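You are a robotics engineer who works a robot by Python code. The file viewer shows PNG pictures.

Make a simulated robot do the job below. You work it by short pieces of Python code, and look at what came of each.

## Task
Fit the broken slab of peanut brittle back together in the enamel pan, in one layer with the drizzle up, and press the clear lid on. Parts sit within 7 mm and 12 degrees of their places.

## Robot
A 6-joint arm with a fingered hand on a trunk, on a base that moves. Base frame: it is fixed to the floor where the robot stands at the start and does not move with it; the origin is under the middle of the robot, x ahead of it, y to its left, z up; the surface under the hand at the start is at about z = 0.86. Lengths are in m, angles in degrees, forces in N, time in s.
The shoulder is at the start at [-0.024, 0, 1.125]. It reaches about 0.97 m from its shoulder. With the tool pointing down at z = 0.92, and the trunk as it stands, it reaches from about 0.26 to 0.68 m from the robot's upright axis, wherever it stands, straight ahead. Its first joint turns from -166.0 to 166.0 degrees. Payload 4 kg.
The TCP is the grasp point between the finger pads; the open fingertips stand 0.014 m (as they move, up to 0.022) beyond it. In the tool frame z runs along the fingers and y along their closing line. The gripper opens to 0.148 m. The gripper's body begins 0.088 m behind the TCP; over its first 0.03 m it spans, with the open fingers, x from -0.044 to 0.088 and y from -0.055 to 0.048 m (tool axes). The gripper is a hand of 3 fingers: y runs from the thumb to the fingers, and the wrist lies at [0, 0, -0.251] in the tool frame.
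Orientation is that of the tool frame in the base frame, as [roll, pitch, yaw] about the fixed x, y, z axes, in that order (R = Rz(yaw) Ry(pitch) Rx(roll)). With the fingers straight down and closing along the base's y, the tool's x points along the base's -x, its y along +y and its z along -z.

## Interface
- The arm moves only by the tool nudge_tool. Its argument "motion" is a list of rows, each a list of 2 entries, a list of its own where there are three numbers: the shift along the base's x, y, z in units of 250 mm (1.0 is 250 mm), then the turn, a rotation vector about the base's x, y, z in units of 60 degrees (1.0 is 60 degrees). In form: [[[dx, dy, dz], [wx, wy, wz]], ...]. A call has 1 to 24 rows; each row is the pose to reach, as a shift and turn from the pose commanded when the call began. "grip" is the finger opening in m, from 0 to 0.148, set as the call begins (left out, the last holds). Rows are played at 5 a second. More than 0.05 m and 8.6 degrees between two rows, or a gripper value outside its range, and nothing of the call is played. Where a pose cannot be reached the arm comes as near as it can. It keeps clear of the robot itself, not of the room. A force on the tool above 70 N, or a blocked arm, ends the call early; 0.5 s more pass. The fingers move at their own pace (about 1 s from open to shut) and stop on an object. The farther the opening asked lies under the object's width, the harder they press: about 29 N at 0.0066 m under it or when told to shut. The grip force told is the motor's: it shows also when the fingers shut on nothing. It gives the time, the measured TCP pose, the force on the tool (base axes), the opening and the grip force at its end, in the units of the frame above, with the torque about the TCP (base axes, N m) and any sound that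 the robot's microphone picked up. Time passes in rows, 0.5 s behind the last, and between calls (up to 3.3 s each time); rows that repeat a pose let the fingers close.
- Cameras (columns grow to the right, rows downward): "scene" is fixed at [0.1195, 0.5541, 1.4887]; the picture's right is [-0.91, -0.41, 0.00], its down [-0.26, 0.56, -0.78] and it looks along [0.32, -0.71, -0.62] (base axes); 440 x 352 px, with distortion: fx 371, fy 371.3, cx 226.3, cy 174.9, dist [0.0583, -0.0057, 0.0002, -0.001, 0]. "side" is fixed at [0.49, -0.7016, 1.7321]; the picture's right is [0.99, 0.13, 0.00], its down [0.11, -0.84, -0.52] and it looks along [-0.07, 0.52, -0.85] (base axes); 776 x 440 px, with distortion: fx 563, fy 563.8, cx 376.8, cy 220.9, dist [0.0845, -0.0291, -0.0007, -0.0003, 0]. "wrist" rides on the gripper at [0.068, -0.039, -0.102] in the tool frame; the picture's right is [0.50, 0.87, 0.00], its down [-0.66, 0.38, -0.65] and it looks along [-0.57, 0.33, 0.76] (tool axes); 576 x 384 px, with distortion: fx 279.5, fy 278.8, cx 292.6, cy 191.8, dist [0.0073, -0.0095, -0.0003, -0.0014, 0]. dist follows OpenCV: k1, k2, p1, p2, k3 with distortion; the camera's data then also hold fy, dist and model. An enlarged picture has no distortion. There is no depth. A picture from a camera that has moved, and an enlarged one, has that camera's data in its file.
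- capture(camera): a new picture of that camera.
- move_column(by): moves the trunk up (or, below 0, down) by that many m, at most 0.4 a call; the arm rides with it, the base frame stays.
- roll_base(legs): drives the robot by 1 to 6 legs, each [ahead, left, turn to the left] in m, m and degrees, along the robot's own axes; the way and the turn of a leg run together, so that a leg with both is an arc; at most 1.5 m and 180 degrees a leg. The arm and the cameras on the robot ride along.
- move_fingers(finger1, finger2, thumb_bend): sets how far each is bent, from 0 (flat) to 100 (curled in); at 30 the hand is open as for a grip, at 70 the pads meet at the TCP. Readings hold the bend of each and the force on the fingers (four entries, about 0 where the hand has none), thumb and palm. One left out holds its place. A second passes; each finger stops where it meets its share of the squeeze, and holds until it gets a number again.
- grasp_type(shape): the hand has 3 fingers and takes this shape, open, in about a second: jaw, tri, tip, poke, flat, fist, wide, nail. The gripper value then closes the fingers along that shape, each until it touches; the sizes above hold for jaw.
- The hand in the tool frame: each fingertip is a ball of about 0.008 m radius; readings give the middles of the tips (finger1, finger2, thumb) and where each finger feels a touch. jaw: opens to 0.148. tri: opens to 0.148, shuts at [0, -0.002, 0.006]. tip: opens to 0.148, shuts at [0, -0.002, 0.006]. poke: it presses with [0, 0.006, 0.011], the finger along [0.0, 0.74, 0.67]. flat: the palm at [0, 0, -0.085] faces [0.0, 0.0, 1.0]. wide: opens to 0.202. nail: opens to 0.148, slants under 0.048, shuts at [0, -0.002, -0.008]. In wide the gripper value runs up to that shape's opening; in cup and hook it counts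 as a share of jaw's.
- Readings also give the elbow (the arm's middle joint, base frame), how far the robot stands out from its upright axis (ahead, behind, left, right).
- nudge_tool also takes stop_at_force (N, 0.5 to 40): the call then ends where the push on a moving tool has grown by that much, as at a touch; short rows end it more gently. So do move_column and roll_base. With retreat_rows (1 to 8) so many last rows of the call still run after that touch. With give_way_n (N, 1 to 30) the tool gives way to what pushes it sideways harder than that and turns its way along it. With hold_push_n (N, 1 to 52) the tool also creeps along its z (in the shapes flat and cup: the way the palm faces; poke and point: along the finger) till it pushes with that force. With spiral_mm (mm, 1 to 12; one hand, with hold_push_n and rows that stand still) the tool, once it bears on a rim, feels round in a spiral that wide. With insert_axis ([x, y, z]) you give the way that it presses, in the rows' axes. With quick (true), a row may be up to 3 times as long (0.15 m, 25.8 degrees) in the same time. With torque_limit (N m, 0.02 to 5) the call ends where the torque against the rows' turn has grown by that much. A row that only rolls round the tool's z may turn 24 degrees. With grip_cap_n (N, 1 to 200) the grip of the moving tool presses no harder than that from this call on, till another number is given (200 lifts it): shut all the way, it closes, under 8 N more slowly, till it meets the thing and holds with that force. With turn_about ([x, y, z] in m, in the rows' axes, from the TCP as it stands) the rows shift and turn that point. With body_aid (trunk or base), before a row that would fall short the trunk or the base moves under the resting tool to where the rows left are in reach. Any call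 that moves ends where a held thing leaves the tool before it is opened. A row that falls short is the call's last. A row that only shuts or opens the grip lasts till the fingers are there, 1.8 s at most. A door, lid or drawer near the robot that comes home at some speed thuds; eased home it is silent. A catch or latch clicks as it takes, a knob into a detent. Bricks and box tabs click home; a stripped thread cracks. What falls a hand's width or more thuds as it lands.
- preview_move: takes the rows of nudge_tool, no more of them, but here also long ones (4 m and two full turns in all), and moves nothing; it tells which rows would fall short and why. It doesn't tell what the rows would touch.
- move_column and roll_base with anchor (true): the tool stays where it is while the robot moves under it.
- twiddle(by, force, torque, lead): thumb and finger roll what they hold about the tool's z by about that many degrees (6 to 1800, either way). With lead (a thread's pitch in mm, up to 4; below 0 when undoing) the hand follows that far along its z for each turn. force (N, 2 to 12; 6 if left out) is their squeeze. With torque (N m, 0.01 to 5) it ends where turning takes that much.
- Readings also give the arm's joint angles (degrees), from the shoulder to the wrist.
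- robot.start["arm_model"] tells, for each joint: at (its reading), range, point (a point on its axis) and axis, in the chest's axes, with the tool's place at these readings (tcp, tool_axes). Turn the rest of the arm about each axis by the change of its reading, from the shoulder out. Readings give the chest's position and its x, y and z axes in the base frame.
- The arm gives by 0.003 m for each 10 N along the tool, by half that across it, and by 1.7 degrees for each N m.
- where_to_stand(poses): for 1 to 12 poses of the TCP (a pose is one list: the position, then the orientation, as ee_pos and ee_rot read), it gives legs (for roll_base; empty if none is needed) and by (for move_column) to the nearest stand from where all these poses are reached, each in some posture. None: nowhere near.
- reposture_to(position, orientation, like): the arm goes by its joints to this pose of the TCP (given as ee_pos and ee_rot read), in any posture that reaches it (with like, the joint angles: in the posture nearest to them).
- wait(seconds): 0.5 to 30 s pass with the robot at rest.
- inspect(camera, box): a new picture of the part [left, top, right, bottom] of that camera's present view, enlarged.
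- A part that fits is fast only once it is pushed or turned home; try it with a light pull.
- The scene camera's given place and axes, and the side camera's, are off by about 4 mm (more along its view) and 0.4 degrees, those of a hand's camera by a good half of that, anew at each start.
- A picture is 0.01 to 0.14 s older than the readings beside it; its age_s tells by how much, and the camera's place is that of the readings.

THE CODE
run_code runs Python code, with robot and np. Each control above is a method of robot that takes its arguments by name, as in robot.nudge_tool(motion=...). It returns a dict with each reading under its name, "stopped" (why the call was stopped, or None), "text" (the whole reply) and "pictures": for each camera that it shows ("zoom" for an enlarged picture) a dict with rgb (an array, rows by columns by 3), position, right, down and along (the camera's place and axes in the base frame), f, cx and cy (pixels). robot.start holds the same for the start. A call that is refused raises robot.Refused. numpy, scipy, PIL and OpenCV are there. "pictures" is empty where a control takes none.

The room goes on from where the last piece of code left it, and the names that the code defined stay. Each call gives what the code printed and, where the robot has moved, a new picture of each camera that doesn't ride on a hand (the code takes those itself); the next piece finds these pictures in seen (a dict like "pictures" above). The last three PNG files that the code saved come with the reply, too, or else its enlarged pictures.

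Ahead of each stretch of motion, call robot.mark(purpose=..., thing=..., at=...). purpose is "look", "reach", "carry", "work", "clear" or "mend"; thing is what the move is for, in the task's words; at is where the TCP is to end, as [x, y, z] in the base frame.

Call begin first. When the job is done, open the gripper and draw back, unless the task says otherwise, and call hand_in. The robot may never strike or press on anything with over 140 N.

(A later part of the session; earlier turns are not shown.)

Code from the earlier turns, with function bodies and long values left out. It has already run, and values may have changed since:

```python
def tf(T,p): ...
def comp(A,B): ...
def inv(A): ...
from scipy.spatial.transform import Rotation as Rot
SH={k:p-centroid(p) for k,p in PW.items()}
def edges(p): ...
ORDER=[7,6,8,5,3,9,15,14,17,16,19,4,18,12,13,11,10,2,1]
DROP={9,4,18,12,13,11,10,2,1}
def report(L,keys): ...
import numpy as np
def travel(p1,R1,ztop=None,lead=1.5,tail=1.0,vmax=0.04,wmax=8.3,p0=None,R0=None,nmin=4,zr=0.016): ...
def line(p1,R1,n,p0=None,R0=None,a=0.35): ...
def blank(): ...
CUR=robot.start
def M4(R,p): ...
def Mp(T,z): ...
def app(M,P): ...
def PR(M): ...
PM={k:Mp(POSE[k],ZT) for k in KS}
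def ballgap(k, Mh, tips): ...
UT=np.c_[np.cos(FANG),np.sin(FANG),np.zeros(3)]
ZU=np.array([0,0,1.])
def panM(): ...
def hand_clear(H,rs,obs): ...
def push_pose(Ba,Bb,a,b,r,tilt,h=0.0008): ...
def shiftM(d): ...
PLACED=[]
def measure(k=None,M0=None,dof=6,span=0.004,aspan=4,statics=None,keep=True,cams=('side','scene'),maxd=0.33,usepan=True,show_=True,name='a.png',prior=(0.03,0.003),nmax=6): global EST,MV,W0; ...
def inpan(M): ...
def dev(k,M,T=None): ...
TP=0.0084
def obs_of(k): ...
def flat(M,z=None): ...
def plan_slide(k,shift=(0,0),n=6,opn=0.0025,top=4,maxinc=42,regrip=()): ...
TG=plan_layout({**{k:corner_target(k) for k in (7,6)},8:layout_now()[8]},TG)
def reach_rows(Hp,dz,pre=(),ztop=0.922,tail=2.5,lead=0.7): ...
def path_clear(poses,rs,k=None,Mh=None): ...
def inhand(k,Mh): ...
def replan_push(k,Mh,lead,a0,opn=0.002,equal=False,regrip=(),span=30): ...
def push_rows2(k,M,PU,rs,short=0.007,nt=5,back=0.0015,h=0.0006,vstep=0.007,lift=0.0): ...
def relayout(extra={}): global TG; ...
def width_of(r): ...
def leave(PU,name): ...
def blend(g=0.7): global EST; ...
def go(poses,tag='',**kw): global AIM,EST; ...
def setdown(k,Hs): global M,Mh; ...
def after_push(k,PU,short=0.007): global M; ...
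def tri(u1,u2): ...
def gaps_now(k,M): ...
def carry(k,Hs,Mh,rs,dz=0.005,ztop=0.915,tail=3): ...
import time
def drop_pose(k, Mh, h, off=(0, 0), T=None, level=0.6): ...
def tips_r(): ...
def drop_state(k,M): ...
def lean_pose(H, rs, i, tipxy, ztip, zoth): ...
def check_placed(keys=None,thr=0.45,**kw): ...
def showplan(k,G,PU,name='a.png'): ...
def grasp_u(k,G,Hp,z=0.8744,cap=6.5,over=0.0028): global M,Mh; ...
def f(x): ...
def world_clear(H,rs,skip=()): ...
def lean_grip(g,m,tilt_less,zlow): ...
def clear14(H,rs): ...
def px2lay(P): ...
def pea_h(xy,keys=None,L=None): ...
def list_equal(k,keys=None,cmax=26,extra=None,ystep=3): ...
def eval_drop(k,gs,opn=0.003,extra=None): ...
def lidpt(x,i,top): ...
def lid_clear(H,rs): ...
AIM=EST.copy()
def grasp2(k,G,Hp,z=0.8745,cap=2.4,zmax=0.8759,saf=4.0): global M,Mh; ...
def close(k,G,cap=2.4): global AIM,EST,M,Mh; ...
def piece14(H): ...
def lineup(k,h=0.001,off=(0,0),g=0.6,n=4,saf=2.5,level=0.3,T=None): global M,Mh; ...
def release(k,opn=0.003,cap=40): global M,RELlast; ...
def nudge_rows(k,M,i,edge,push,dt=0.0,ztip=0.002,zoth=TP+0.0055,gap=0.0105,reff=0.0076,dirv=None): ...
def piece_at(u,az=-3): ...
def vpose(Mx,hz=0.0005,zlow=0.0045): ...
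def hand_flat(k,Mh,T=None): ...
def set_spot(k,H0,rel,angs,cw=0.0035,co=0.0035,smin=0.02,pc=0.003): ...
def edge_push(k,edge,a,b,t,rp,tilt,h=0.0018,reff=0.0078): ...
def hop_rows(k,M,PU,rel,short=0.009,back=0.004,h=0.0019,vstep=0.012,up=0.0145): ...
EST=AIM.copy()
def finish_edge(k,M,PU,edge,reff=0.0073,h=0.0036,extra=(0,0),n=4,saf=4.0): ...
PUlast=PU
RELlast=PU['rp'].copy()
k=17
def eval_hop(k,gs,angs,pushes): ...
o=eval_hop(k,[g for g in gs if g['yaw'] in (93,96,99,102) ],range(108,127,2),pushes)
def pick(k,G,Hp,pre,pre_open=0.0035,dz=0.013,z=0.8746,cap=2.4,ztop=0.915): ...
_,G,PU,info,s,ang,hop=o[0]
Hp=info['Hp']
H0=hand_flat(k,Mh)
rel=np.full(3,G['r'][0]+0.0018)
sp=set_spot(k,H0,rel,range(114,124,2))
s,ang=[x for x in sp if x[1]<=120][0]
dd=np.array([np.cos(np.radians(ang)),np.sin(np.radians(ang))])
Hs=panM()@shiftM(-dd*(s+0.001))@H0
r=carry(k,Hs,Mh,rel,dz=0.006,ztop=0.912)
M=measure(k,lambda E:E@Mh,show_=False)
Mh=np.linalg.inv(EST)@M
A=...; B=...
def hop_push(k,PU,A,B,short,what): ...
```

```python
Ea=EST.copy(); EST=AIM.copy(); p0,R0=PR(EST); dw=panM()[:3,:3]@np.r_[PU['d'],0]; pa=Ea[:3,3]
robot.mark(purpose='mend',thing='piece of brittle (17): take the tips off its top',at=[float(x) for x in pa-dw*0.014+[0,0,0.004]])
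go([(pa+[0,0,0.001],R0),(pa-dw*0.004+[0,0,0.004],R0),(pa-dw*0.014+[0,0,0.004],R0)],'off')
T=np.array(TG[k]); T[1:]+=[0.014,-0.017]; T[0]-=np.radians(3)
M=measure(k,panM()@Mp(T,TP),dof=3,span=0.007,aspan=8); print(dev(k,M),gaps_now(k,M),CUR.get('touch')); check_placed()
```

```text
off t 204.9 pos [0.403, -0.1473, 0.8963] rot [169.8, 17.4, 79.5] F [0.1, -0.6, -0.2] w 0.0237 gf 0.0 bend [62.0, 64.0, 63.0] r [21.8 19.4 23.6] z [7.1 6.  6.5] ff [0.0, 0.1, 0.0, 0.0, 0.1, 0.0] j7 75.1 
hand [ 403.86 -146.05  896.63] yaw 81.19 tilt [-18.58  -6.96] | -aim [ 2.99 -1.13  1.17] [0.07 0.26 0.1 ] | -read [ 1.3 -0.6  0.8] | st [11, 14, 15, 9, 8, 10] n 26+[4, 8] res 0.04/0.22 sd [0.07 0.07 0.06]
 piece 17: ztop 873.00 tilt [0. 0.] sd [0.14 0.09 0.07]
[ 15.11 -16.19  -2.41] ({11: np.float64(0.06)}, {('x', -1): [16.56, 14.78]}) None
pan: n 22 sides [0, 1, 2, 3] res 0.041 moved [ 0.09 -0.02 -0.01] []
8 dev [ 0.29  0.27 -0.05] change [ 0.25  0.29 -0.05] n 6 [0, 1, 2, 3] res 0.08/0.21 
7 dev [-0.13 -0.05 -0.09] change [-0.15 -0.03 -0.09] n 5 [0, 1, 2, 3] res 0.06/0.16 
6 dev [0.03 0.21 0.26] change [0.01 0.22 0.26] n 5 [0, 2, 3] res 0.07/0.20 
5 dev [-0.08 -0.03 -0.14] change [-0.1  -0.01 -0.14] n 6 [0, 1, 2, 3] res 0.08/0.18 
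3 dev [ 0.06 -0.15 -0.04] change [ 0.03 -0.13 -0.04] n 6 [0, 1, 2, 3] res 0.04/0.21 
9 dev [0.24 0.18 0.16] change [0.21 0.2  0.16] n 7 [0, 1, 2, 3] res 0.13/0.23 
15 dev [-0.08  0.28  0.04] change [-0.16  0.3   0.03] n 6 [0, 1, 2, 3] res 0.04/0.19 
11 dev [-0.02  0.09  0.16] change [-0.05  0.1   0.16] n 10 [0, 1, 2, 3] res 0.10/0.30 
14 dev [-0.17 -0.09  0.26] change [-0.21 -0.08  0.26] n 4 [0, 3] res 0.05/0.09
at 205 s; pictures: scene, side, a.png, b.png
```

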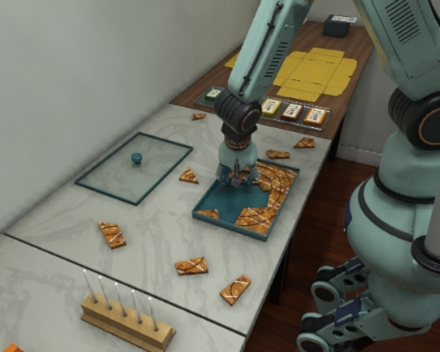

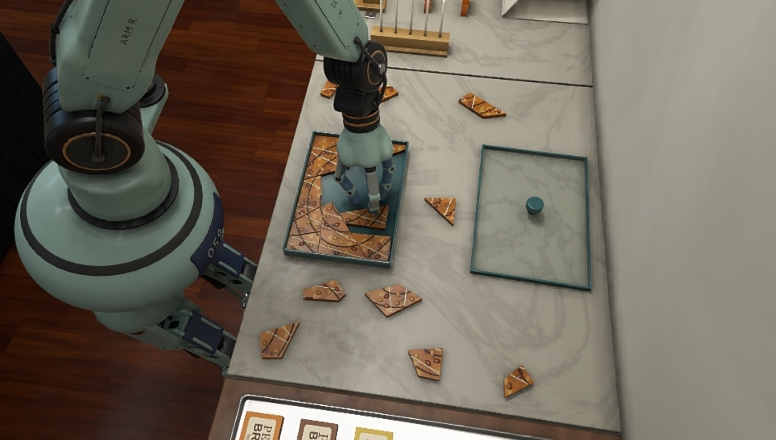

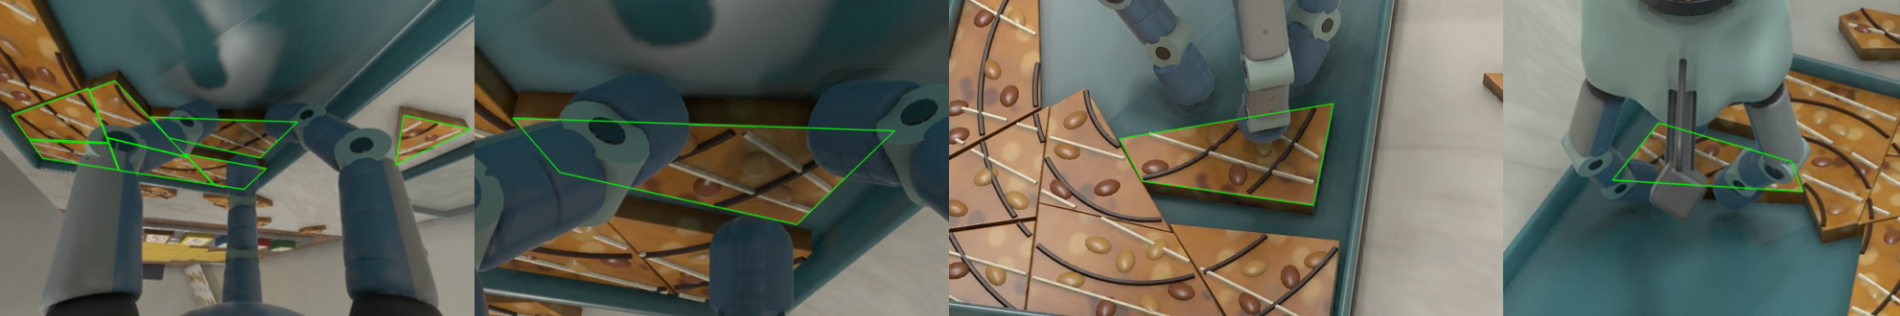

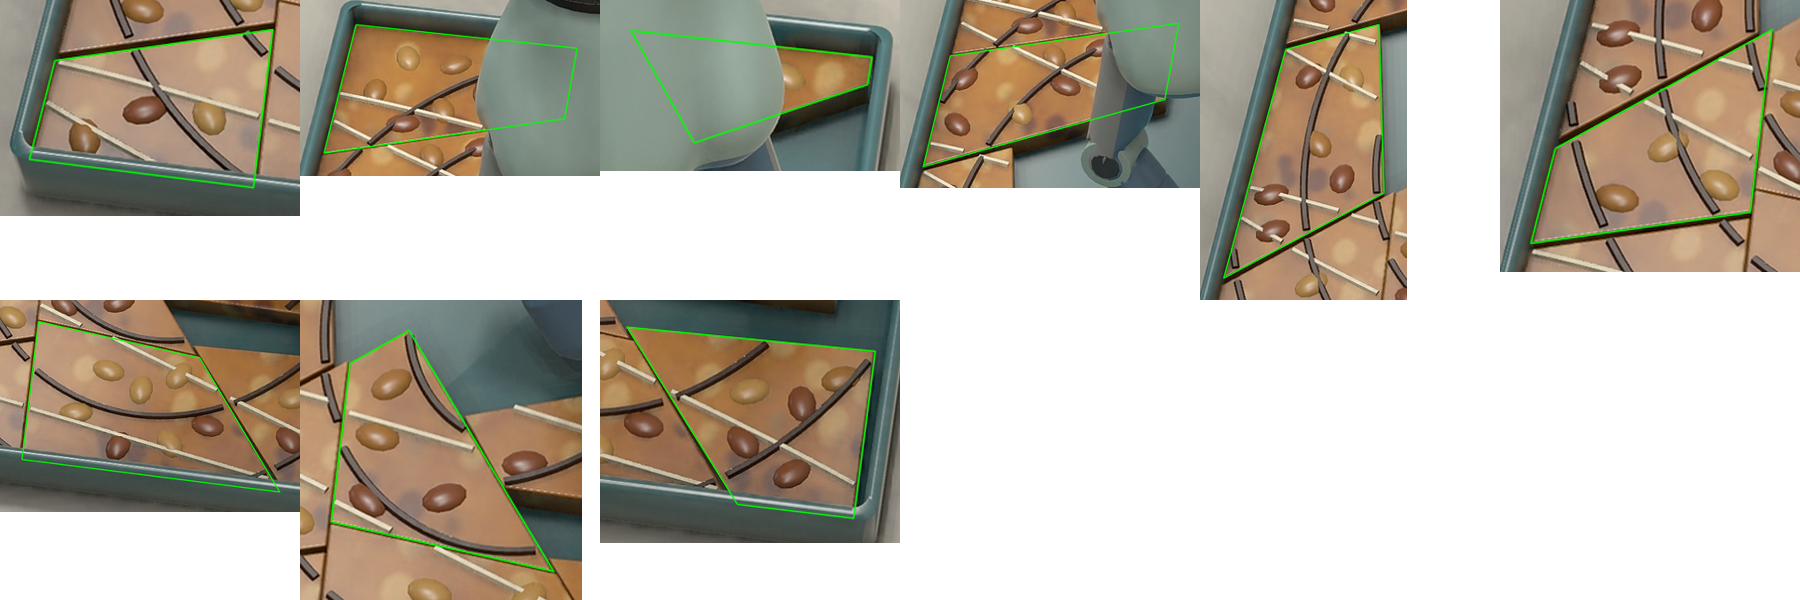

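```python
H1OFF=np.array([0.0011,0.0,0.0])   # finger 1 sits about 1 mm lower than the model says
def push_pose2(A,B,a,b,rp,tilt,h):
    H=push_pose(A,B,a,b,rp,tilt,h); dz=H1OFF[a]-H1OFF[b]
    if dz:
        T=app(H,UT*np.broadcast_to(rp,3)[:,None]+ZU*0.006); u=T[a]-T[b]; Ln=np.linalg.norm(u); ax=np.cross(u/Ln,[0,0,1]); lo=T[b] if dz>0 else T[a]
        X=M4(Rot.from_rotvec(ax*dz/Ln),[0,0,0]); X[:3,3]=lo-X[:3,:3]@lo; H=X@H
    return H
for rp,tilt,t in ((0.03,15,0.021),(0.032,14,0.020),(0.028,16,0.022),(0.028,16,0.024)):
    P_=edge_push(k,3,0,2,t,rp,tilt,h=0.0012); H=push_pose2(P_['Ba'],P_['Bb'],0,2,P_['rp'],tilt,0.0012); B=app(H,UT*rp+ZU*0.006)
    print(rp,tilt,t,np.round(B*1000,1).tolist(),[np.round(x.min()*1000,1) for x in hand_clear(H,P_['rp'],obs_of(k))],np.round(pea_h(B[1,:2])*1000,1))
    Hn=shiftM([0.0151,-0.0162-0.004])@H; print('   at start',[np.round(x.min()*1000,1) for x in hand_clear(Hn,P_['rp'],obs_of(k))])
```

```text
0.03 15 0.021 [[-67.5, 26.1, 10.3], [-59.0, 76.2, 21.4], [-19.2, 45.2, 9.2]] [np.float64(7.2), np.float64(4.1)] [0.]
   at start [np.float64(21.1), np.float64(11.6)]
0.032 14 0.02 [[-68.4, 25.7, 10.3], [-59.5, 79.3, 21.4], [-16.9, 46.1, 9.2]] [np.float64(6.9), np.float64(4.0)] [0.]
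   at start [np.float64(20.6), np.float64(9.6)]
0.028 16 0.022 [[-66.5, 26.5, 10.3], [-58.6, 73.0, 21.3], [-21.4, 44.3, 9.2]] [np.float64(7.4), np.float64(4.5)] [0.]
   at start [np.float64(21.5), np.float64(13.7)]
0.028 16 0.024 [[-64.7, 27.2, 10.3], [-56.7, 73.8, 21.3], [-19.6, 45.0, 9.2]] [np.float64(9.1), np.float64(4.4)] [0.]
   at start [np.float64(23.3), np.float64(11.8)]
at 205 s; pictures: none, as the robot has not moved
```

```python
PU=edge_push(k,3,0,2,0.022,0.028,16,h=0.0012); T=inpan(M); X=comp(T,inv(TG[k])); dd=np.array(TG[k][1:])-T[1:]; dist=np.linalg.norm(dd); dd/=dist; PU['d']=dd
nn=-edges(tf(T,SH[k]))[1][3]; A1,B1=tf(X,PU['Ba']),tf(X,PU['Bb']); hh=0.0014
seq=[push_pose2(A1-nn*0.005,B1-nn*0.005,0,2,PU['rp'],17,z) for z in (0.012,0.007,0.003)]+[push_pose2(A1-nn*0.003,B1-nn*0.003,0,2,PU['rp'],16,hh),push_pose2(A1,B1,0,2,PU['rp'],16,hh)]
sh=np.array([-0.0025,-0.007])
for u in (0.33,0.67,1.0): seq.append(push_pose2(A1+(PU['Ba']+sh+[0.0045,0]-A1)*u,B1+(PU['Bb']+sh+[0.0045,0]-B1)*u,0,2,PU['rp'],16,hh))
print([[np.round(x.min()*1000,1) for x in hand_clear(H,PU['rp'],obs_of(k))] for H in seq])
robot.mark(purpose='work',thing='slide piece of brittle (17) against piece 14 and the side wall',at=[float(x) for x in (panM()@PU['H'])[:3,3]])
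blend(0.5); go([PR(panM()@H) for H in seq],'push',grip=width_of(0.028),stop_at_force=4)
T2=np.array(TG[k]); T2[1:]+=[0.004,-0.007]
M=measure(k,panM()@Mp(T2,TP),dof=3,span=0.008,aspan=6); print(dev(k,M),gaps_now(k,M),CUR.get('touch'),ballgap(k,np.linalg.inv(EST)@M,np.array(CUR['fingertips'])))
```

```text
[[np.float64(25.6), np.float64(17.5)], [np.float64(23.2), np.float64(15.8)], [np.float64(21.8), np.float64(14.8)], [np.float64(20.6), np.float64(13.7)], [np.float64(19.7), np.float64(12.9)], [np.float64(16.2), np.float64(12.5)], [np.float64(12.7), np.float64(10.1)], [np.float64(9.3), np.float64(8.0)]]
push t 207.2 pos [0.4075, -0.1697, 0.8843] rot [170.8, 12.7, 79.7] F [-0.7, -0.3, 1.3] w 0.04 gf 0.1 bend [59.0, 59.0, 59.0] r [27.8 28.1 27.6] z [5.3 5.8 5.4] ff [0.1, 0.0, 0.0, 0.0, 1.0, 0.1] j7 70.6 
hand [ 408.47 -169.13  883.92] yaw 80.75 tilt [-14.09  -6.98] | -aim [-0.66 -1.37 -0.25] [ 0.4  -0.07 -0.08] | -read [ 0.2 -0.7  0.2] | st [14, 11, 15, 8, 10, 13] n 27+[4, 6] res 0.04/0.25 sd [0.07 0.06 0.05]
 piece 17: ztop 873.00 tilt [0. 0.] sd [0.17 0.09 0.09]
[ 5.51 -4.61  0.1 ] ({11: np.float64(0.6)}, {('x', -1): [6.11, 6.58]}) [None, None, [0.0033, -0.029, 0.0144]] (array([ 7.65, -5.17,  8.13]), array([ 2.74, 12.9 ,  1.28]))
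at 207 s; pictures: scene, side, a.png
```

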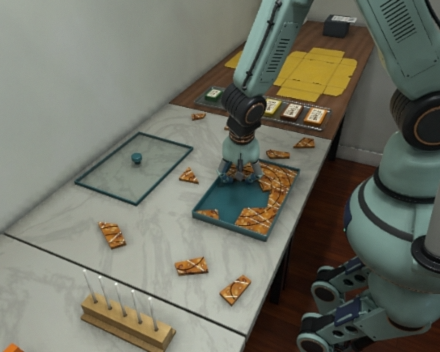

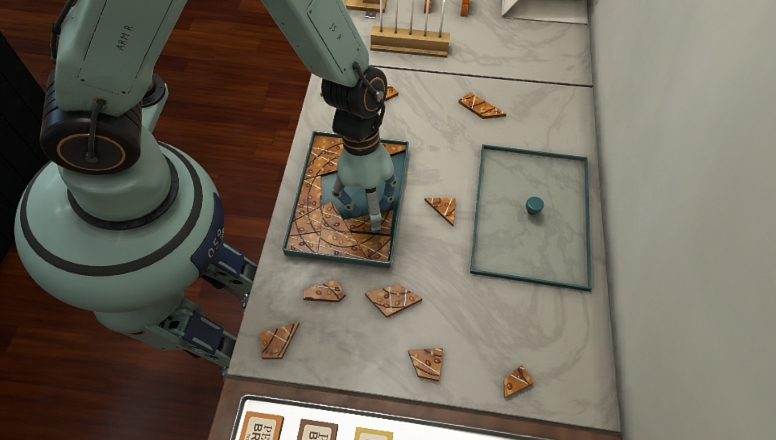

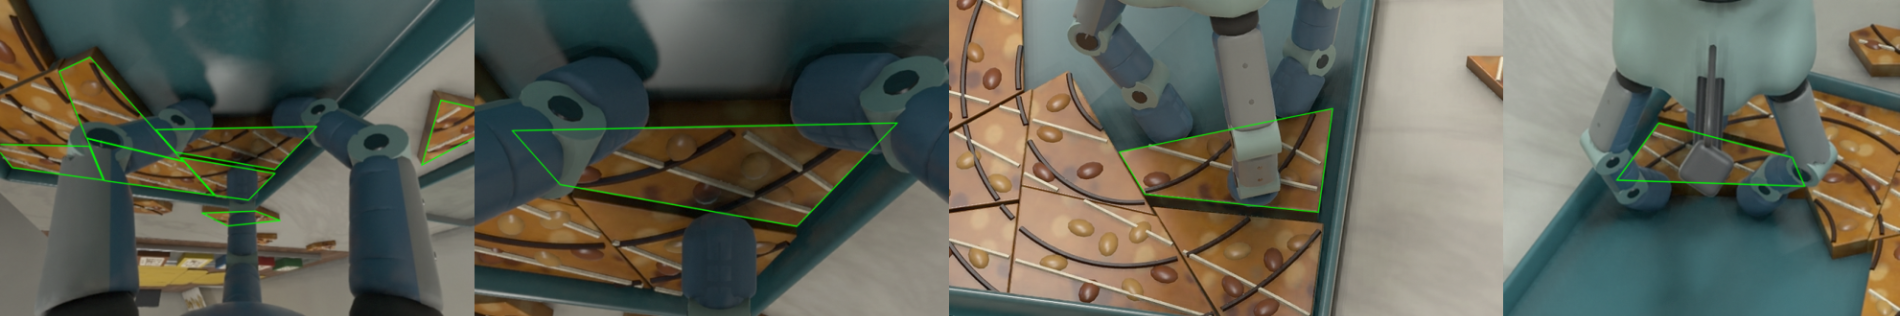

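```python
def shove(dxy,dz=0.0,n=3,saf=4.0,tag='home',g=0.6):
    blend(g); p0,R0=PR(EST); dw=panM()[:3,:3]@np.r_[dxy,0]; ps=line(p0+dw,R0,n,a=0.3); ps=[(p+[0,0,dz*min(1,(i+1)/1.5)],R) for i,(p,R) in enumerate(ps)]
    print('clear',[np.round(x.min()*1000,1) for x in hand_clear(np.linalg.inv(panM())@M4(R0,ps[-1][0]),tips_r(),obs_of(k))]); return go(ps,tag,stop_at_force=saf)
Ea=EST.copy(); shove((-0.0075,0.0037),dz=0.0004,g=1.0)
M=measure(k,panM()@Mp(TG[k],TP),dof=3,span=0.003,aspan=3); print(dev(k,M),gaps_now(k,M),CUR.get('touch'))
```

```text
clear [np.float64(3.8), np.float64(5.3)]
home t 208.2 pos [0.4163, -0.1742, 0.8842] rot [170.7, 12.8, 79.6] F [-0.3, 0.9, 0.7] w 0.0406 gf 0.0 bend [59.0, 59.0, 59.0] r [27.8 28.1 27.6] z [5.3 5.8 5.4] ff [0.0, 0.0, 0.1, 0.1, 0.1, 0.1] j7 68.8 
hand [ 415.79 -172.82  884.4 ] yaw 80.72 tilt [-14.14  -6.96] | -aim [-0.15  0.08  0.08] [-0.05  0.01 -0.03] | -read [0.2 0.3 0.1] | st [14, 11, 15, 10, 8, 13] n 26+[4, 6] res 0.03/0.21 sd [0.07 0.07 0.05]
 piece 17: ztop 873.00 tilt [0. 0.] sd [0.17 0.09 0.08]
[ 1.79 -0.07 -0.07] ({11: np.float64(0.99), 14: np.float64(0.46)}, {('x', -1): [2.44, 2.76]}) None
at 208 s; pictures: scene, side, a.png
```

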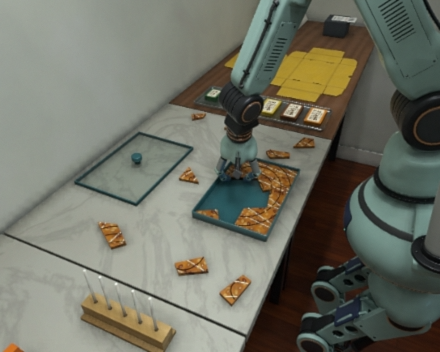

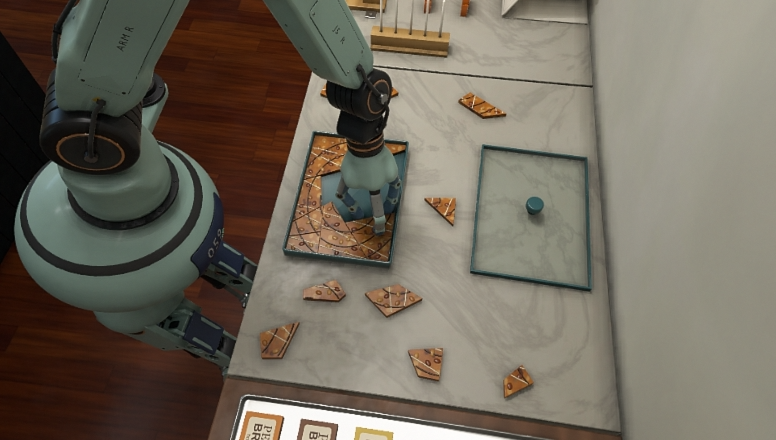

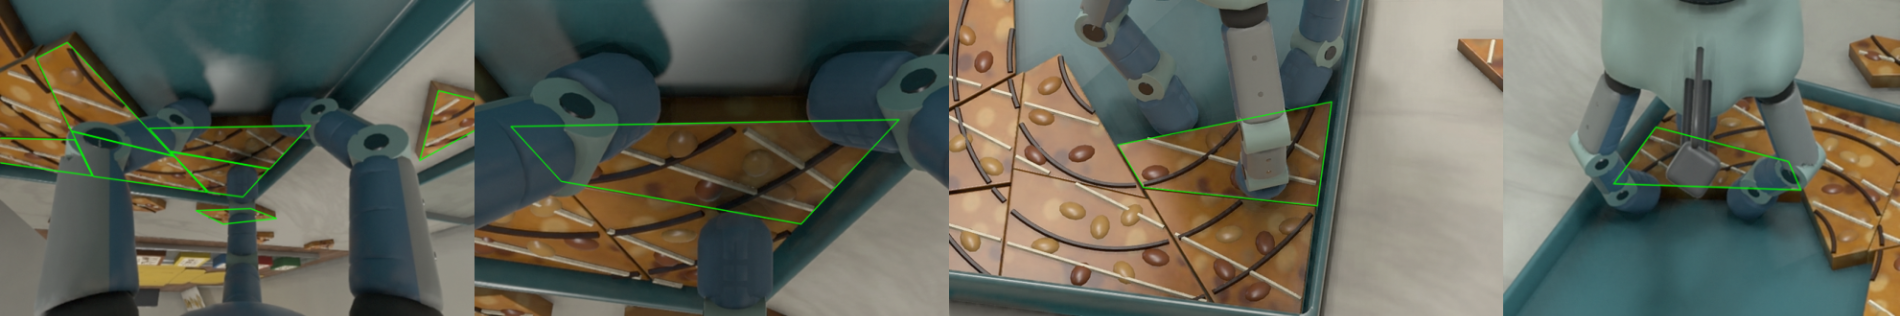

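```python
PM[k]=flat(M); PLACED.append(k); PUlast=dict(d=np.array([-0.36,0.93])); RELlast=PU['rp'].copy(); relayout(); report(TG,ORDER[13:])
for k in (16,19,4,18,12,13,10,2,1):
    print('---',k,np.round(tf(TG[k],SH[k])*1000).tolist(),'normals',np.round(np.degrees(np.arctan2(*edges(tf(TG[k],SH[k]))[1].T[::-1]))%360))
    gs=list_equal(k,keys=ORDER[:ORDER.index(k)],cmax=14,ystep=4)
blank()
```

```text
16 dev [-0.2  1.1] 0.1 {2: 2.0, 4: 1.4, 17: 0.8, 0: 0.4, 1: 2.7}
19 dev [-0.2 -1.3] 0.3 {4: 2.5, 6: 0.9, 12: 1.9, 0: 0.7, 18: 2.5}
4 dev [0.6 1.4] 0.4 {1: 1.7, 10: 1.8, 12: 1.5, 19: 2.5, 16: 1.4, 0: 1.5, 2: 3.2}
18 dev [0.1 0.5] 0.1 {5: 1.9, 6: 1.6, 7: 1.7, 12: 1.3, 0: 1.4, 19: 2.5}
12 dev [-0.4  0.2] 0.1 {4: 1.5, 5: 2.4, 10: 1.3, 19: 1.9, 18: 1.3, 6: 2.1, 13: 1.9}
13 dev [ 0.2 -1.4] -0.1 {1: 2.8, 3: 1.2, 5: 1.4, 9: 1.8, 10: 1.4, 11: 2.6, 12: 1.9}
10 dev [0.  0.3] -0.1 {1: 1.4, 4: 1.8, 12: 1.3, 13: 1.4}
2 dev [0.6 1.2] 0.2 {1: 1.3, 11: 2.2, 17: 1.3, 16: 2.0, 4: 3.2}
1 dev [1.1 1.4] -0.0 {11: 1.9, 2: 1.3, 4: 1.7, 10: 1.4, 13: 2.8, 16: 2.7}
--- 16 [[-62.0, 35.0], [-90.0, 24.0], [-90.0, -39.0], [-40.0, 1.0]] normals [111. 180. 309.  32.]
yaw 0 r [33. 33. 33.] edges [2 1 0] inc [21. 30. 21.] marg [ 6. 30.  5.] cone 9 bary [0.31 0.46 0.22] peanut [0. 0. 0.]
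yaw 4 r [34. 34. 34.] edges [2 1 0] inc [25. 34. 17.] marg [ 6. 26.  9.] cone 14 bary [0.3  0.43 0.27] peanut [0. 0. 0.]
yaw 76 r [31. 31. 31.] edges [3 2 1] inc [14. 23. 14.] marg [15. 31. 12.] cone 10 bary [0.25 0.4  0.35] peanut [0. 0. 0.]
yaw 80 r [31. 31. 31.] edges [3 2 1] inc [18. 19. 10.] marg [12. 29. 13.] cone 4 bary [0.22 0.42 0.36] peanut [0. 0. 0.]
yaw 84 r [31. 31. 31.] edges [3 2 1] inc [22. 15.  6.] marg [ 9. 26. 14.] cone 2 bary [0.19 0.44 0.38] peanut [0. 0. 0.]
yaw 88 r [31. 31. 31.] edges [3 2 1] inc [26. 11.  2.] marg [ 7. 23. 15.] cone 8 bary [0.16 0.44 0.4 ] peanut [0. 0. 0.]
--- 19 [[-90.0, -93.0], [-90.0, -120.0], [-47.0, -94.0], [-63.0, -68.0]] normals [180. 301.  32. 132.]
yaw 60 r [24. 24. 24.] edges [2 1 3] inc [ 2. 31. 18.] marg [12. 22. 11.] cone 12 bary [0.23 0.38 0.39] peanut [0. 0. 0.]
yaw 64 r [24. 24. 24.] edges [2 1 3] inc [ 2. 27. 22.] marg [14. 24. 10.] cone 6 bary [0.22 0.4  0.38] peanut [0. 0. 0.]
yaw 68 r [24. 24. 24.] edges [2 1 3] inc [ 6. 23. 26.] marg [14. 25.  8.] cone 8 bary [0.22 0.42 0.36] peanut [0. 0. 0.]
yaw 72 r [24. 24. 24.] edges [2 1 3] inc [10. 19. 30.] marg [12. 24.  7.] cone 13 bary [0.21 0.44 0.36] peanut [0. 0. 0.]
yaw 116 r [26. 26. 26.] edges [3 1 0] inc [46. 25. 26.] marg [ 6. 12. 11.] cone 14 bary [0.27 0.39 0.35] peanut [0. 0. 0.]
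--- 4 [[-89.0, -41.0], [-89.0, -88.0], [-22.0, -27.0], [-39.0, 0.0]] normals [180. 312.  32. 129.]
yaw 0 r [29. 29. 29.] edges [1 0 3] inc [18. 30. 39.] marg [40. 20. 29.] cone 7 bary [0.51 0.05 0.44] peanut [0. 0. 0.]
yaw 4 r [29. 29. 29.] edges [1 0 3] inc [22. 34. 35.] marg [41. 24. 25.] cone 8 bary [ 0.54 -0.01  0.48] peanut [0. 0. 0.]
yaw 8 r [29. 29. 29.] edges [1 0 3] inc [26. 38. 31.] marg [42. 20. 21.] cone 14 bary [ 0.58 -0.08  0.5 ] peanut [0. 0. 0.]
yaw 68 r [29. 29. 29.] edges [2 1 3] inc [ 6. 34. 29.] marg [16. 34. 28.] cone 12 bary [-0.12  0.6   0.53] peanut [0. 0. 0.]
yaw 72 r [29. 29. 29.] edges [2 1 3] inc [10. 30. 33.] marg [14. 32. 27.] cone 13 bary [-0.14  0.59  0.55] peanut [0. 0. 0.]
yaw 112 r [30. 30. 30.] edges [3 1 0] inc [47. 10. 22.] marg [27. 39. 11.] cone 13 bary [0.34 0.49 0.17] peanut [0. 0. 0.]
yaw 116 r [30. 30. 30.] edges [3 1 0] inc [43. 14. 26.] marg [31. 39. 15.] cone 10 bary [0.4  0.49 0.11] peanut [0. 0. 0.]
--- 18 [[-21.0, -130.0], [11.0, -130.0], [10.0, -78.0], [-44.0, -93.0]] normals [270.   1. 106. 212.]
yaw 8 r [30. 30. 30.] edges [1 3 2] inc [23.  6.  8.] marg [12. 10. 22.] cone 12 bary [0.26 0.33 0.4 ] peanut [3.6 0.  0. ]
yaw 12 r [30. 30. 30.] edges [1 3 2] inc [19. 10.  4.] marg [13.  8. 25.] cone 6 bary [0.28 0.31 0.41] peanut [3.4 0.  0. ]
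yaw 16 r [30. 30. 30.] edges [1 3 2] inc [15. 14.  0.] marg [15.  6. 28.] cone 2 bary [0.3  0.29 0.41] peanut [2.9 0.  0. ]
--- 12 [[9.0, -61.0], [-49.0, -54.0], [-62.0, -66.0], [-45.0, -92.0], [9.0, -77.0]] normals [ 83. 132. 212. 286.   1.]
yaw 64 r [30. 30. 30.] edges [0 3 1] inc [49. 12. 22.] marg [20. 11.  8.] cone 14 bary [0.45 0.4  0.15] peanut [0.  3.6 0. ]
yaw 96 r [26. 26. 26.] edges [0 3 2] inc [17. 20. 26.] marg [21. 20.  7.] cone 8 bary [0.51 0.48 0.  ] peanut [0.  2.  0.5]
yaw 100 r [26. 26. 26.] edges [0 3 2] inc [13. 24. 22.] marg [20. 23. 10.] cone 2 bary [0.49 0.48 0.03] peanut [0.  0.6 1.9]
yaw 104 r [26. 26. 26.] edges [0 3 2] inc [ 9. 28. 18.] marg [19. 26. 12.] cone 4 bary [0.47 0.47 0.07] peanut [0.  0.  2.6]
yaw 108 r [26. 26. 26.] edges [0 3 2] inc [ 5. 32. 14.] marg [19. 28. 15.] cone 10 bary [0.45 0.45 0.1 ] peanut [0.  1.8 2.9]
--- 13 [[60.0, -38.0], [45.0, 28.0], [10.0, -3.0], [11.0, -63.0]] normals [ 13. 132. 181. 297.]
yaw 64 r [34. 34. 34.] edges [0 3 2] inc [21. 23. 27.] marg [30. 23.  7.] cone 14 bary [0.39 0.25 0.35] peanut [2.4 0.5 0. ]
yaw 68 r [34. 34. 34.] edges [0 3 2] inc [25. 19. 23.] marg [34. 27.  8.] cone 7 bary [0.36 0.28 0.36] peanut [0.8 1.5 0. ]
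yaw 72 r [34. 34. 34.] edges [0 3 2] inc [29. 15. 19.] marg [31. 25.  9.] cone 4 bary [0.33 0.3  0.36] peanut [0.  2.2 0. ]
yaw 76 r [34. 34. 34.] edges [0 3 2] inc [33. 11. 15.] marg [28. 21. 10.] cone 10 bary [0.3  0.32 0.38] peanut [0.  2.1 0. ]
--- 10 [[-48.0, -53.0], [9.0, -60.0], [9.0, -3.0]] normals [263.   1. 132.]
yaw 36 r [26. 26. 26.] edges [1 0 2] inc [ 5. 17.  6.] marg [21. 27. 36.] cone 10 bary [0.3  0.28 0.42] peanut [0.  3.6 0. ]
yaw 40 r [25. 25. 25.] edges [1 0 2] inc [ 9. 13.  2.] marg [23. 25. 37.] cone 4 bary [0.29 0.29 0.42] peanut [0.4 3.6 0.3]
yaw 44 r [25. 25. 25.] edges [1 0 2] inc [13.  9.  2.] marg [25. 23. 37.] cone 4 bary [0.28 0.3  0.42] peanut [1.3 3.6 1.2]
yaw 48 r [26. 26. 26.] edges [1 0 2] inc [17.  5.  6.] marg [27. 21. 36.] cone 10 bary [0.27 0.3  0.42] peanut [1.9 3.4 1.9]
--- 2 [[-40.0, 4.0], [14.0, 35.0], [-3.0, 57.0], [-60.0, 35.0]] normals [300.  36. 111. 212.]
yaw 0 r [28. 28. 28.] edges [0 3 2] inc [30.  2. 21.] marg [29. 16. 27.] cone 10 bary [0.43 0.13 0.44] peanut [0.  3.6 0. ]
yaw 4 r [28. 28. 28.] edges [0 3 2] inc [34.  2. 17.] marg [27. 14. 29.] cone 14 bary [0.42 0.13 0.45] peanut [0.  3.6 1. ]
yaw 56 r [28. 28. 28.] edges [1 0 2] inc [10. 34. 35.] marg [13. 24. 28.] cone 14 bary [0.09 0.45 0.46] peanut [0.  0.  3.3]
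yaw 60 r [29. 29. 29.] edges [1 0 2] inc [ 6. 30. 39.] marg [12. 25. 26.] cone 14 bary [0.1  0.46 0.44] peanut [0.  0.  3.6]
yaw 112 r [28. 28. 28.] edges [2 0 3] inc [29. 22. 10.] marg [25. 29. 16.] cone 12 bary [0.44 0.45 0.11] peanut [0.  0.  3.1]
yaw 116 r [28. 28. 28.] edges [2 0 3] inc [25. 26.  6.] marg [26. 31. 18.] cone 6 bary [0.44 0.44 0.12] peanut [0.  0.  3.6]
--- 1 [[28.0, 16.0], [15.0, 33.0], [-38.0, 3.0], [-20.0, -27.0]] normals [ 36. 120. 212. 312.]
yaw 0 r [26. 26. 26.] edges [3 2 1] inc [18.  2. 30.] marg [29. 14. 31.] cone 10 bary [0.49 0.02 0.49] peanut [0.  3.4 0. ]
yaw 4 r [26. 26. 26.] edges [3 2 1] inc [22.  2. 26.] marg [30. 17. 29.] cone 4 bary [0.49 0.02 0.49] peanut [0.  2.7 0. ]
yaw 8 r [26. 26. 26.] edges [3 2 1] inc [26.  6. 22.] marg [32. 16. 27.] cone 8 bary [0.5  0.01 0.49] peanut [0.  3.1 0. ]
yaw 12 r [26. 26. 26.] edges [3 2 1] inc [30. 10. 18.] marg [32. 13. 26.] cone 14 bary [0.51 0.01 0.48] peanut [0.  3.5 0. ]
at 208 s; pictures: z.png
```

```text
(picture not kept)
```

```python
ORDER[:]=[8,7,6,5,3,9,15,11,14,17,16,4,19,18,12,2,1,13,10]; DROP.clear(); DROP.update({19,18,12,2,1,13,10}); relayout(); report(TG,ORDER[13:])
t=time.time(); out=plan_slide(16,(0,0),n=8,top=6,regrip=()); print(time.time()-t); blank()
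```

```text
16 dev [-0.2  0.8] 0.1 {2: 2.0, 4: 0.7, 17: 1.0, 0: 0.5, 1: 2.4}
4 dev [-0.2  1.4] 0.3 {1: 1.9, 10: 1.8, 12: 1.7, 19: 2.7, 16: 0.7, 0: 0.7, 2: 2.9}
19 dev [ 0.4 -0.3] 0.3 {4: 2.7, 6: 1.4, 12: 1.5, 0: 1.2, 18: 1.7}
18 dev [0.1 0.8] -0.2 {5: 1.8, 6: 1.8, 7: 1.7, 12: 1.4, 0: 1.6, 19: 1.7}
12 dev [-0.1  0.8] -0.2 {4: 1.7, 5: 2.0, 10: 1.4, 19: 1.5, 18: 1.4, 6: 2.7, 13: 1.7}
2 dev [0.4 1.2] 0.1 {1: 1.2, 11: 2.3, 17: 1.2, 16: 2.0, 4: 2.9}
1 dev [0.7 1.2] -0.2 {11: 2.3, 2: 1.2, 4: 1.9, 10: 1.3, 13: 2.9, 16: 2.4}
13 dev [ 0.2 -1.3] -0.1 {1: 2.9, 3: 1.1, 5: 1.3, 9: 1.9, 10: 1.3, 11: 2.7, 12: 1.7}
10 dev [0.1 0.8] -0.3 {1: 1.3, 4: 1.8, 12: 1.4, 13: 1.3}
62 lead 1 yaw 321 r [31. 31. 31.] edges [2 1 3] inc [18.  9. 19.] marg [28. 13. 11.] cone 3 bary [0.43 0.36 0.21] 
      cost 39 rp [33.2 33.2 33.2] dphi -12 tilt 20 dir 180 s 34 cone 6 w 0.40 wall 2.8 obs 8.1 mid 1.7 mg 18 pc 13.5 
      {'turn': array([46., 13.]), 'j7': [-90, -33, 62], 'j4': [139, 129, 135], 'j6': [17, 22, 16], 'tc': np.float64(40.0)}
68 lead 0 yaw 201 r [34. 33. 19.] edges [1 3 2] inc [ 9. 19. 18.] marg [24. 18. 28.] cone 1 bary [0.45 0.34 0.21] 
      cost 42 rp [36.8 36.  21.7] dphi 0 tilt 18 dir 190 s 34 cone 2 w 0.38 wall 2.7 obs 8.4 mid 0.0 mg 19 pc 7.8 
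      {'turn': array([74., 13.]), 'j7': [31, 88, 164], 'j4': [140, 130, 135], 'j6': [16, 22, 14], 'tc': np.float64(42.2)}
73 lead 1 yaw 318 r [31. 31. 31.] edges [2 1 3] inc [21. 12. 16.] marg [30. 12. 13.] cone 7 bary [0.41 0.35 0.23] 
      cost 42 rp [33.3 33.3 33.3] dphi -12 tilt 20 dir 190 s 36 cone 6 w 0.30 wall 2.5 obs 10.8 mid 1.7 mg 19 pc 8.2 
      {'turn': array([43., 13.]), 'j7': [-87, -31, 62], 'j4': [139, 130, 135], 'j6': [17, 22, 17], 'tc': np.float64(37.3)}
75 lead 1 yaw 321 r [19. 34. 33.] edges [2 1 3] inc [18.  9. 19.] marg [28. 24. 18.] cone 1 bary [0.21 0.45 0.34] 
      cost 42 rp [21.7 36.8 36. ] dphi 0 tilt 18 dir 190 s 34 cone 2 w 0.38 wall 2.7 obs 8.4 mid 0.0 mg 19 pc 7.8 
      {'turn': array([46., 13.]), 'j7': [-89, -32, 44], 'j4': [140, 130, 135], 'j6': [16, 22, 14], 'tc': np.float64(37.4)}
78 lead 1 yaw 318 r [22. 29. 39.] edges [2 1 3] inc [21. 12. 16.] marg [28. 25. 20.] cone 2 bary [0.19 0.42 0.38] 
      cost 44 rp [24.5 31.  41.9] dphi 0 tilt 20 dir 180 s 36 cone 5 w 0.41 wall 2.8 obs 7.3 mid 0.3 mg 18 pc 14.2 
      {'turn': array([43., 13.]), 'j7': [-84, -28, 52], 'j4': [139, 129, 134], 'j6': [16, 23, 16], 'tc': np.float64(30.1)}
87 lead 0 yaw 210 r [42. 23. 20.] edges [1 3 2] inc [ 0. 28.  9.] marg [21. 19. 14.] cone 8 bary [0.5  0.18 0.32] 
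      cost 43 rp [44.4 25.9 22.2] dphi -12 tilt 16 dir 190 s 32 cone 2 w 0.36 wall 2.9 obs 10.9 mid 0.1 mg 18 pc 7.4 
      {'turn': array([65., 13.]), 'j7': [19, 78, 159], 'j4': [141, 131, 136], 'j6': [16, 21, 12], 'tc': np.float64(57.0)}
48.76996994018555
at 208 s; pictures: z.png
```

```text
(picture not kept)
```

```python
k=16; _,G,PU0,info=out[0]; Hp=info['Hp']
pick(k,G,Hp,leave(PUlast,'piece of brittle (17)'))
```

```text
clear [ 4  7 13 20]
leave t 209.4 pos [0.4129, -0.1689, 0.9172] rot [173.6, 9.1, 80.4] F [0.3, 0.1, -0.8] w 0.0398 gf 0.1 bend [59.0, 59.0, 59.0] r [27.8 28.1 27.6] z [5.3 5.8 5.4] ff [0.0, 0.1, 0.0, 0.0, 0.0, 0.0] j7 49.4 
12 clear [ 22  26  25  18  17  17  34  58  84 101 100  98]
over t 212.2 pos [0.2875, -0.4188, 0.889] rot [-179.8, -0.1, 127.1] F [-0.2, 0.6, -0.3] w 0.0523 gf 0.0 bend [56.0, 56.0, 56.0] r [34.7 35.  33.6] z [5.4 6.2 6.6] ff [0.0, 0.1, 0.1, 0.0, 0.0, 0.0] j7 -88.1 
hand [ 288.51 -417.54  888.06] yaw 127.24 tilt [-0.18  0.19] | -aim [-0.02  1.02 -0.27] [-0.18  0.19  0.14] | -read [ 0.4 -0.2 -0.3] | st [16, 12, 13] n 8+[0, 0] res 0.03/0.20 sd [0.13 0.11 0.22]
pan: n 34 sides [0, 1, 2, 3] res 0.047 moved [-0.03  0.   -0.01] []
8 dev [ 0.19  0.3  -0.01] change [ 0.25  0.28 -0.02] n 6 [0, 1, 2, 3] res 0.08/0.21 
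7 dev [-0.09  0.   -0.01] change [-0.08 -0.02 -0.02] n 6 [0, 1, 2, 3] res 0.09/0.18 
6 dev [-0.08  0.05 -0.  ] change [-0.07  0.06 -0.01] n 7 [0, 2, 3] res 0.07/0.20 
5 dev [-0.06 -0.   -0.04] change [-0.04 -0.02 -0.05] n 7 [0, 1, 2, 3] res 0.07/0.23 
3 dev [-0.01 -0.13 -0.03] change [ 0.03 -0.15 -0.04] n 6 [0, 1, 2, 3] res 0.04/0.23 
9 dev [0.15 0.21 0.18] change [0.2  0.19 0.17] n 7 [0, 1, 2, 3] res 0.12/0.28 
15 dev [-0.18  0.38 -0.12] change [-0.12  0.38 -0.13] n 7 [0, 1, 2, 3] res 0.07/0.38 
11 dev [-0.03  0.08 -0.18] change [ 0.02  0.07 -0.19] n 9 [0, 1, 2, 3] res 0.15/0.38 WEAK
14 dev [-0.39  0.22 -0.32] change [-0.33  0.23 -0.33] n 6 [0, 1, 2, 3] res 0.06/0.34 
17 dev [-0.19  0.08  0.07] change [-0.14  0.09  0.06] n 8 [0, 1, 2, 3] res 0.09/0.21 
down t 213.4 pos [0.2899, -0.4191, 0.8753] rot [179.7, 0.1, 127.2] F [0.0, -0.1, 1.4] w 0.0526 gf 0.0 bend [56.0, 56.0, 56.0] r [34.7 35.  33.6] z [5.4 6.2 6.6] ff [1.1, 0.1, 0.0, 0.0, 0.0, 0.0] j7 -92.0 
hand [ 289.06 -418.61  875.1 ] yaw 127.22 tilt [ 0.05 -0.4 ] | -aim [ 0.53 -0.06  0.5 ] [ 0.05 -0.4   0.13] | -read [ 0.1 -0.6  0. ] | st [16, 12, 13] n 7+[0, 0] res 0.04/0.16 sd [0.15 0.09 0.2 ]
touch [[0.03, 0.015, 0.0148], None, None]
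close t 214.1 pos [0.29, -0.4193, 0.875] rot [179.7, 0.3, 127.1] F [-0.7, -0.3, 0.0] w 0.0453 gf 2.5 bend [59.0, 58.0, 58.0] r [30.5 30.  29.4] z [5.2 5.3 4.8] ff [1.2, 1.3, 0.0, 0.0, 1.2, 0.0] j7 -92.1 
hand [ 288.93 -418.8   875.01] yaw 127.20 tilt [-0.02 -0.42] | -aim [-0.13 -0.18 -0.09] [-0.07 -0.02 -0.02] | -read [-0.2 -0.6  0.1] | st [12, 13] n 4+[6, 9] res 0.05/0.22 sd [0.18 0.12 0.22]
 piece 16: ztop 869.19 tilt [-0.2  -0.13] sd [0.27 0.29 0.18 0.1  0.11 0.11]
in hand [0.28 5.26 5.84] [179.82  -0.3  127.15] tips (array([7.67, 7.12, 7.24]), array([0.68, 0.62, 0.84]))
shift [0.73 0.31 0.07] 0.0
at 214 s; pictures: scene, side, b.png, a.png
```

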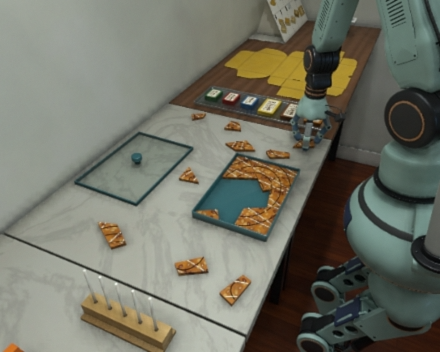

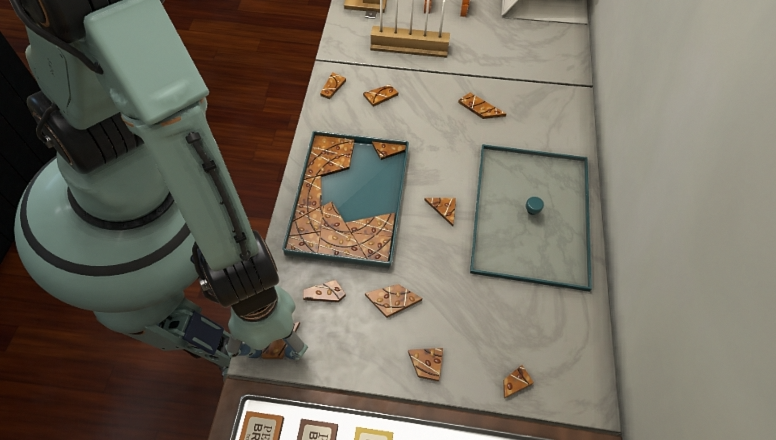

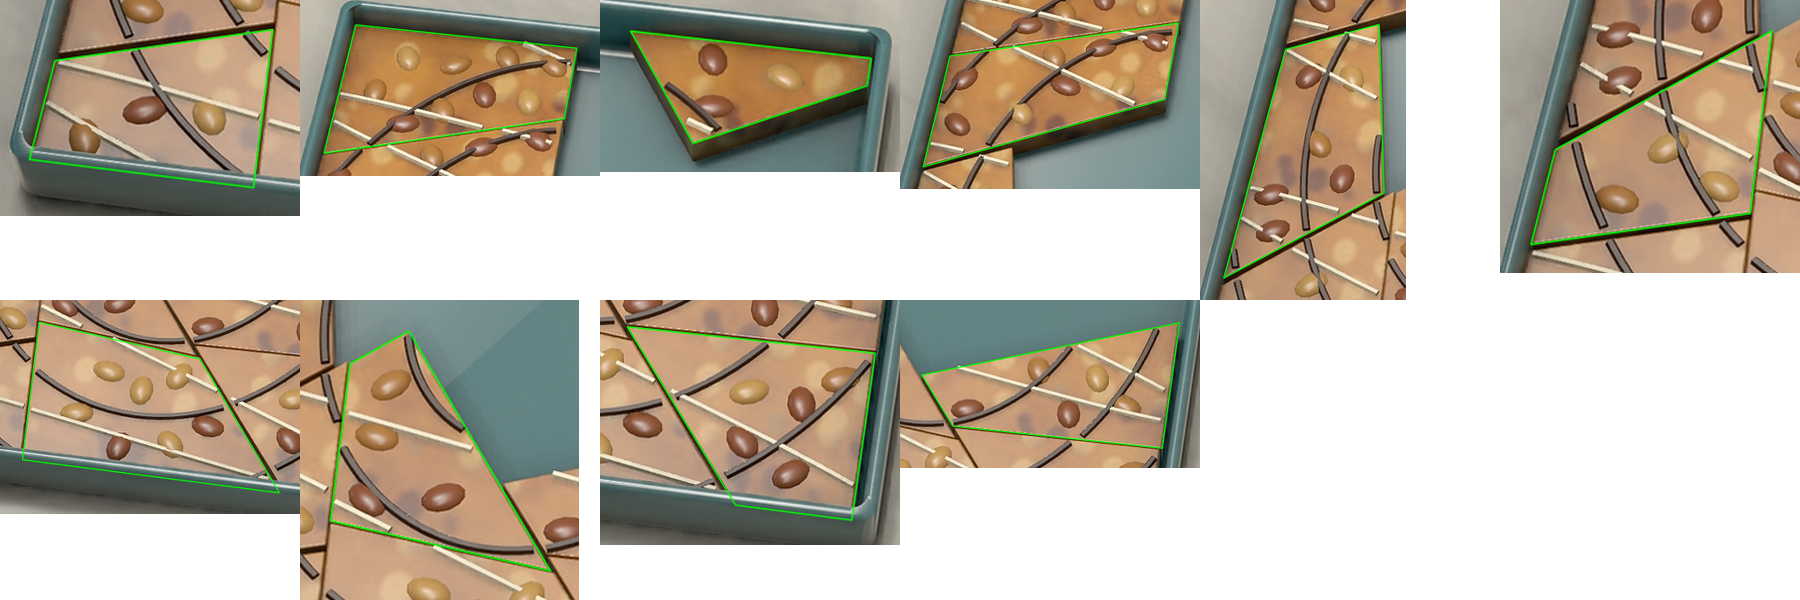

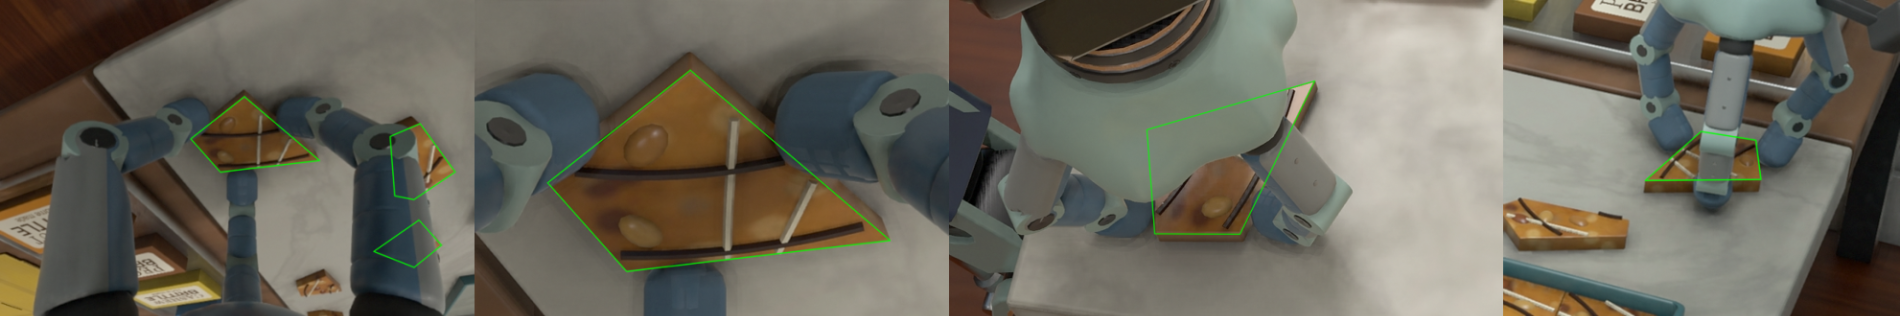

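```python
H0,rel,PU=replan_push(k,Mh,1,180,equal=True,regrip=(),span=15)
Hs=panM()@shiftM(-PU['d']*(PU['s']+0.002))@H0
blend(0.4); r=carry(k,Hs,Mh,rel,dz=0.006,ztop=0.912)
M=measure(k,lambda E:E@Mh,show_=False); Mh=np.linalg.inv(EST)@M; inhand(k,Mh); print(dev(k,M),gaps_now(k,M))
if not r['stopped']:
    setdown(k,Hs); rows=push_rows2(k,M,PU,rel,h=0.002)
```

```text
touch radii [31.  30.8 30.2] [2 1 3] marg [27. 13. 11.] release [32.2 32.2 32.2]
cost 28 rp [32.2 32.2 32.2] dphi -9 tilt 22 dir 185 s 34 cone 1 w 0.42 wall 3.2 obs 6.3 mid 2.8 mg 16 pc 10.7
15 clear [95 99 93 67 40 15 15 15 16 36 28 26 25 15  9]
carry t 215.3 pos [0.2912, -0.416, 0.9022] rot [179.4, 0.2, 127.3] F [-0.3, -0.1, 0.3] w 0.0324 gf 2.5 bend [61.0, 61.0, 61.0] r [24.5 25.  23.4] z [6.5 5.2 6.5] ff [0.1, 0.0, 0.0, 0.0, 0.1, 0.1] j7 -87.8 STOP stopped in row 4: the held thing left the tool; the commanded pose is now the measured one
hand [ 290.97 -415.17  902.66] yaw 127.42 tilt [ 0.04 -0.52] | -aim [-104.29 -277.72   17.84] [  0.1   -0.51 -13.14] | -read [ 0.7 -0.2  0. ] | st [12, 13] n 3+[0, 1] res 0.03/0.05 sd [0.56 0.36 0.74]
 piece 16: ztop 896.80 tilt [-0.13 -0.32] sd [1.71 1.68 1.24 2.99 1.01 2.86]
in hand [-4.15  5.77  5.92] [179.82  -0.19 130.81] tips (array([ 5.83, -1.24,  2.87]), array([-0.54,  0.74, -0.72]))
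[133.71 285.77 -16.8 ] ({}, {('x', -1): [141.34, 123.31]})
at 215 s; pictures: scene, side, 1922_zoom.png, 1923_zoom.png, 1924_zoom.png
```

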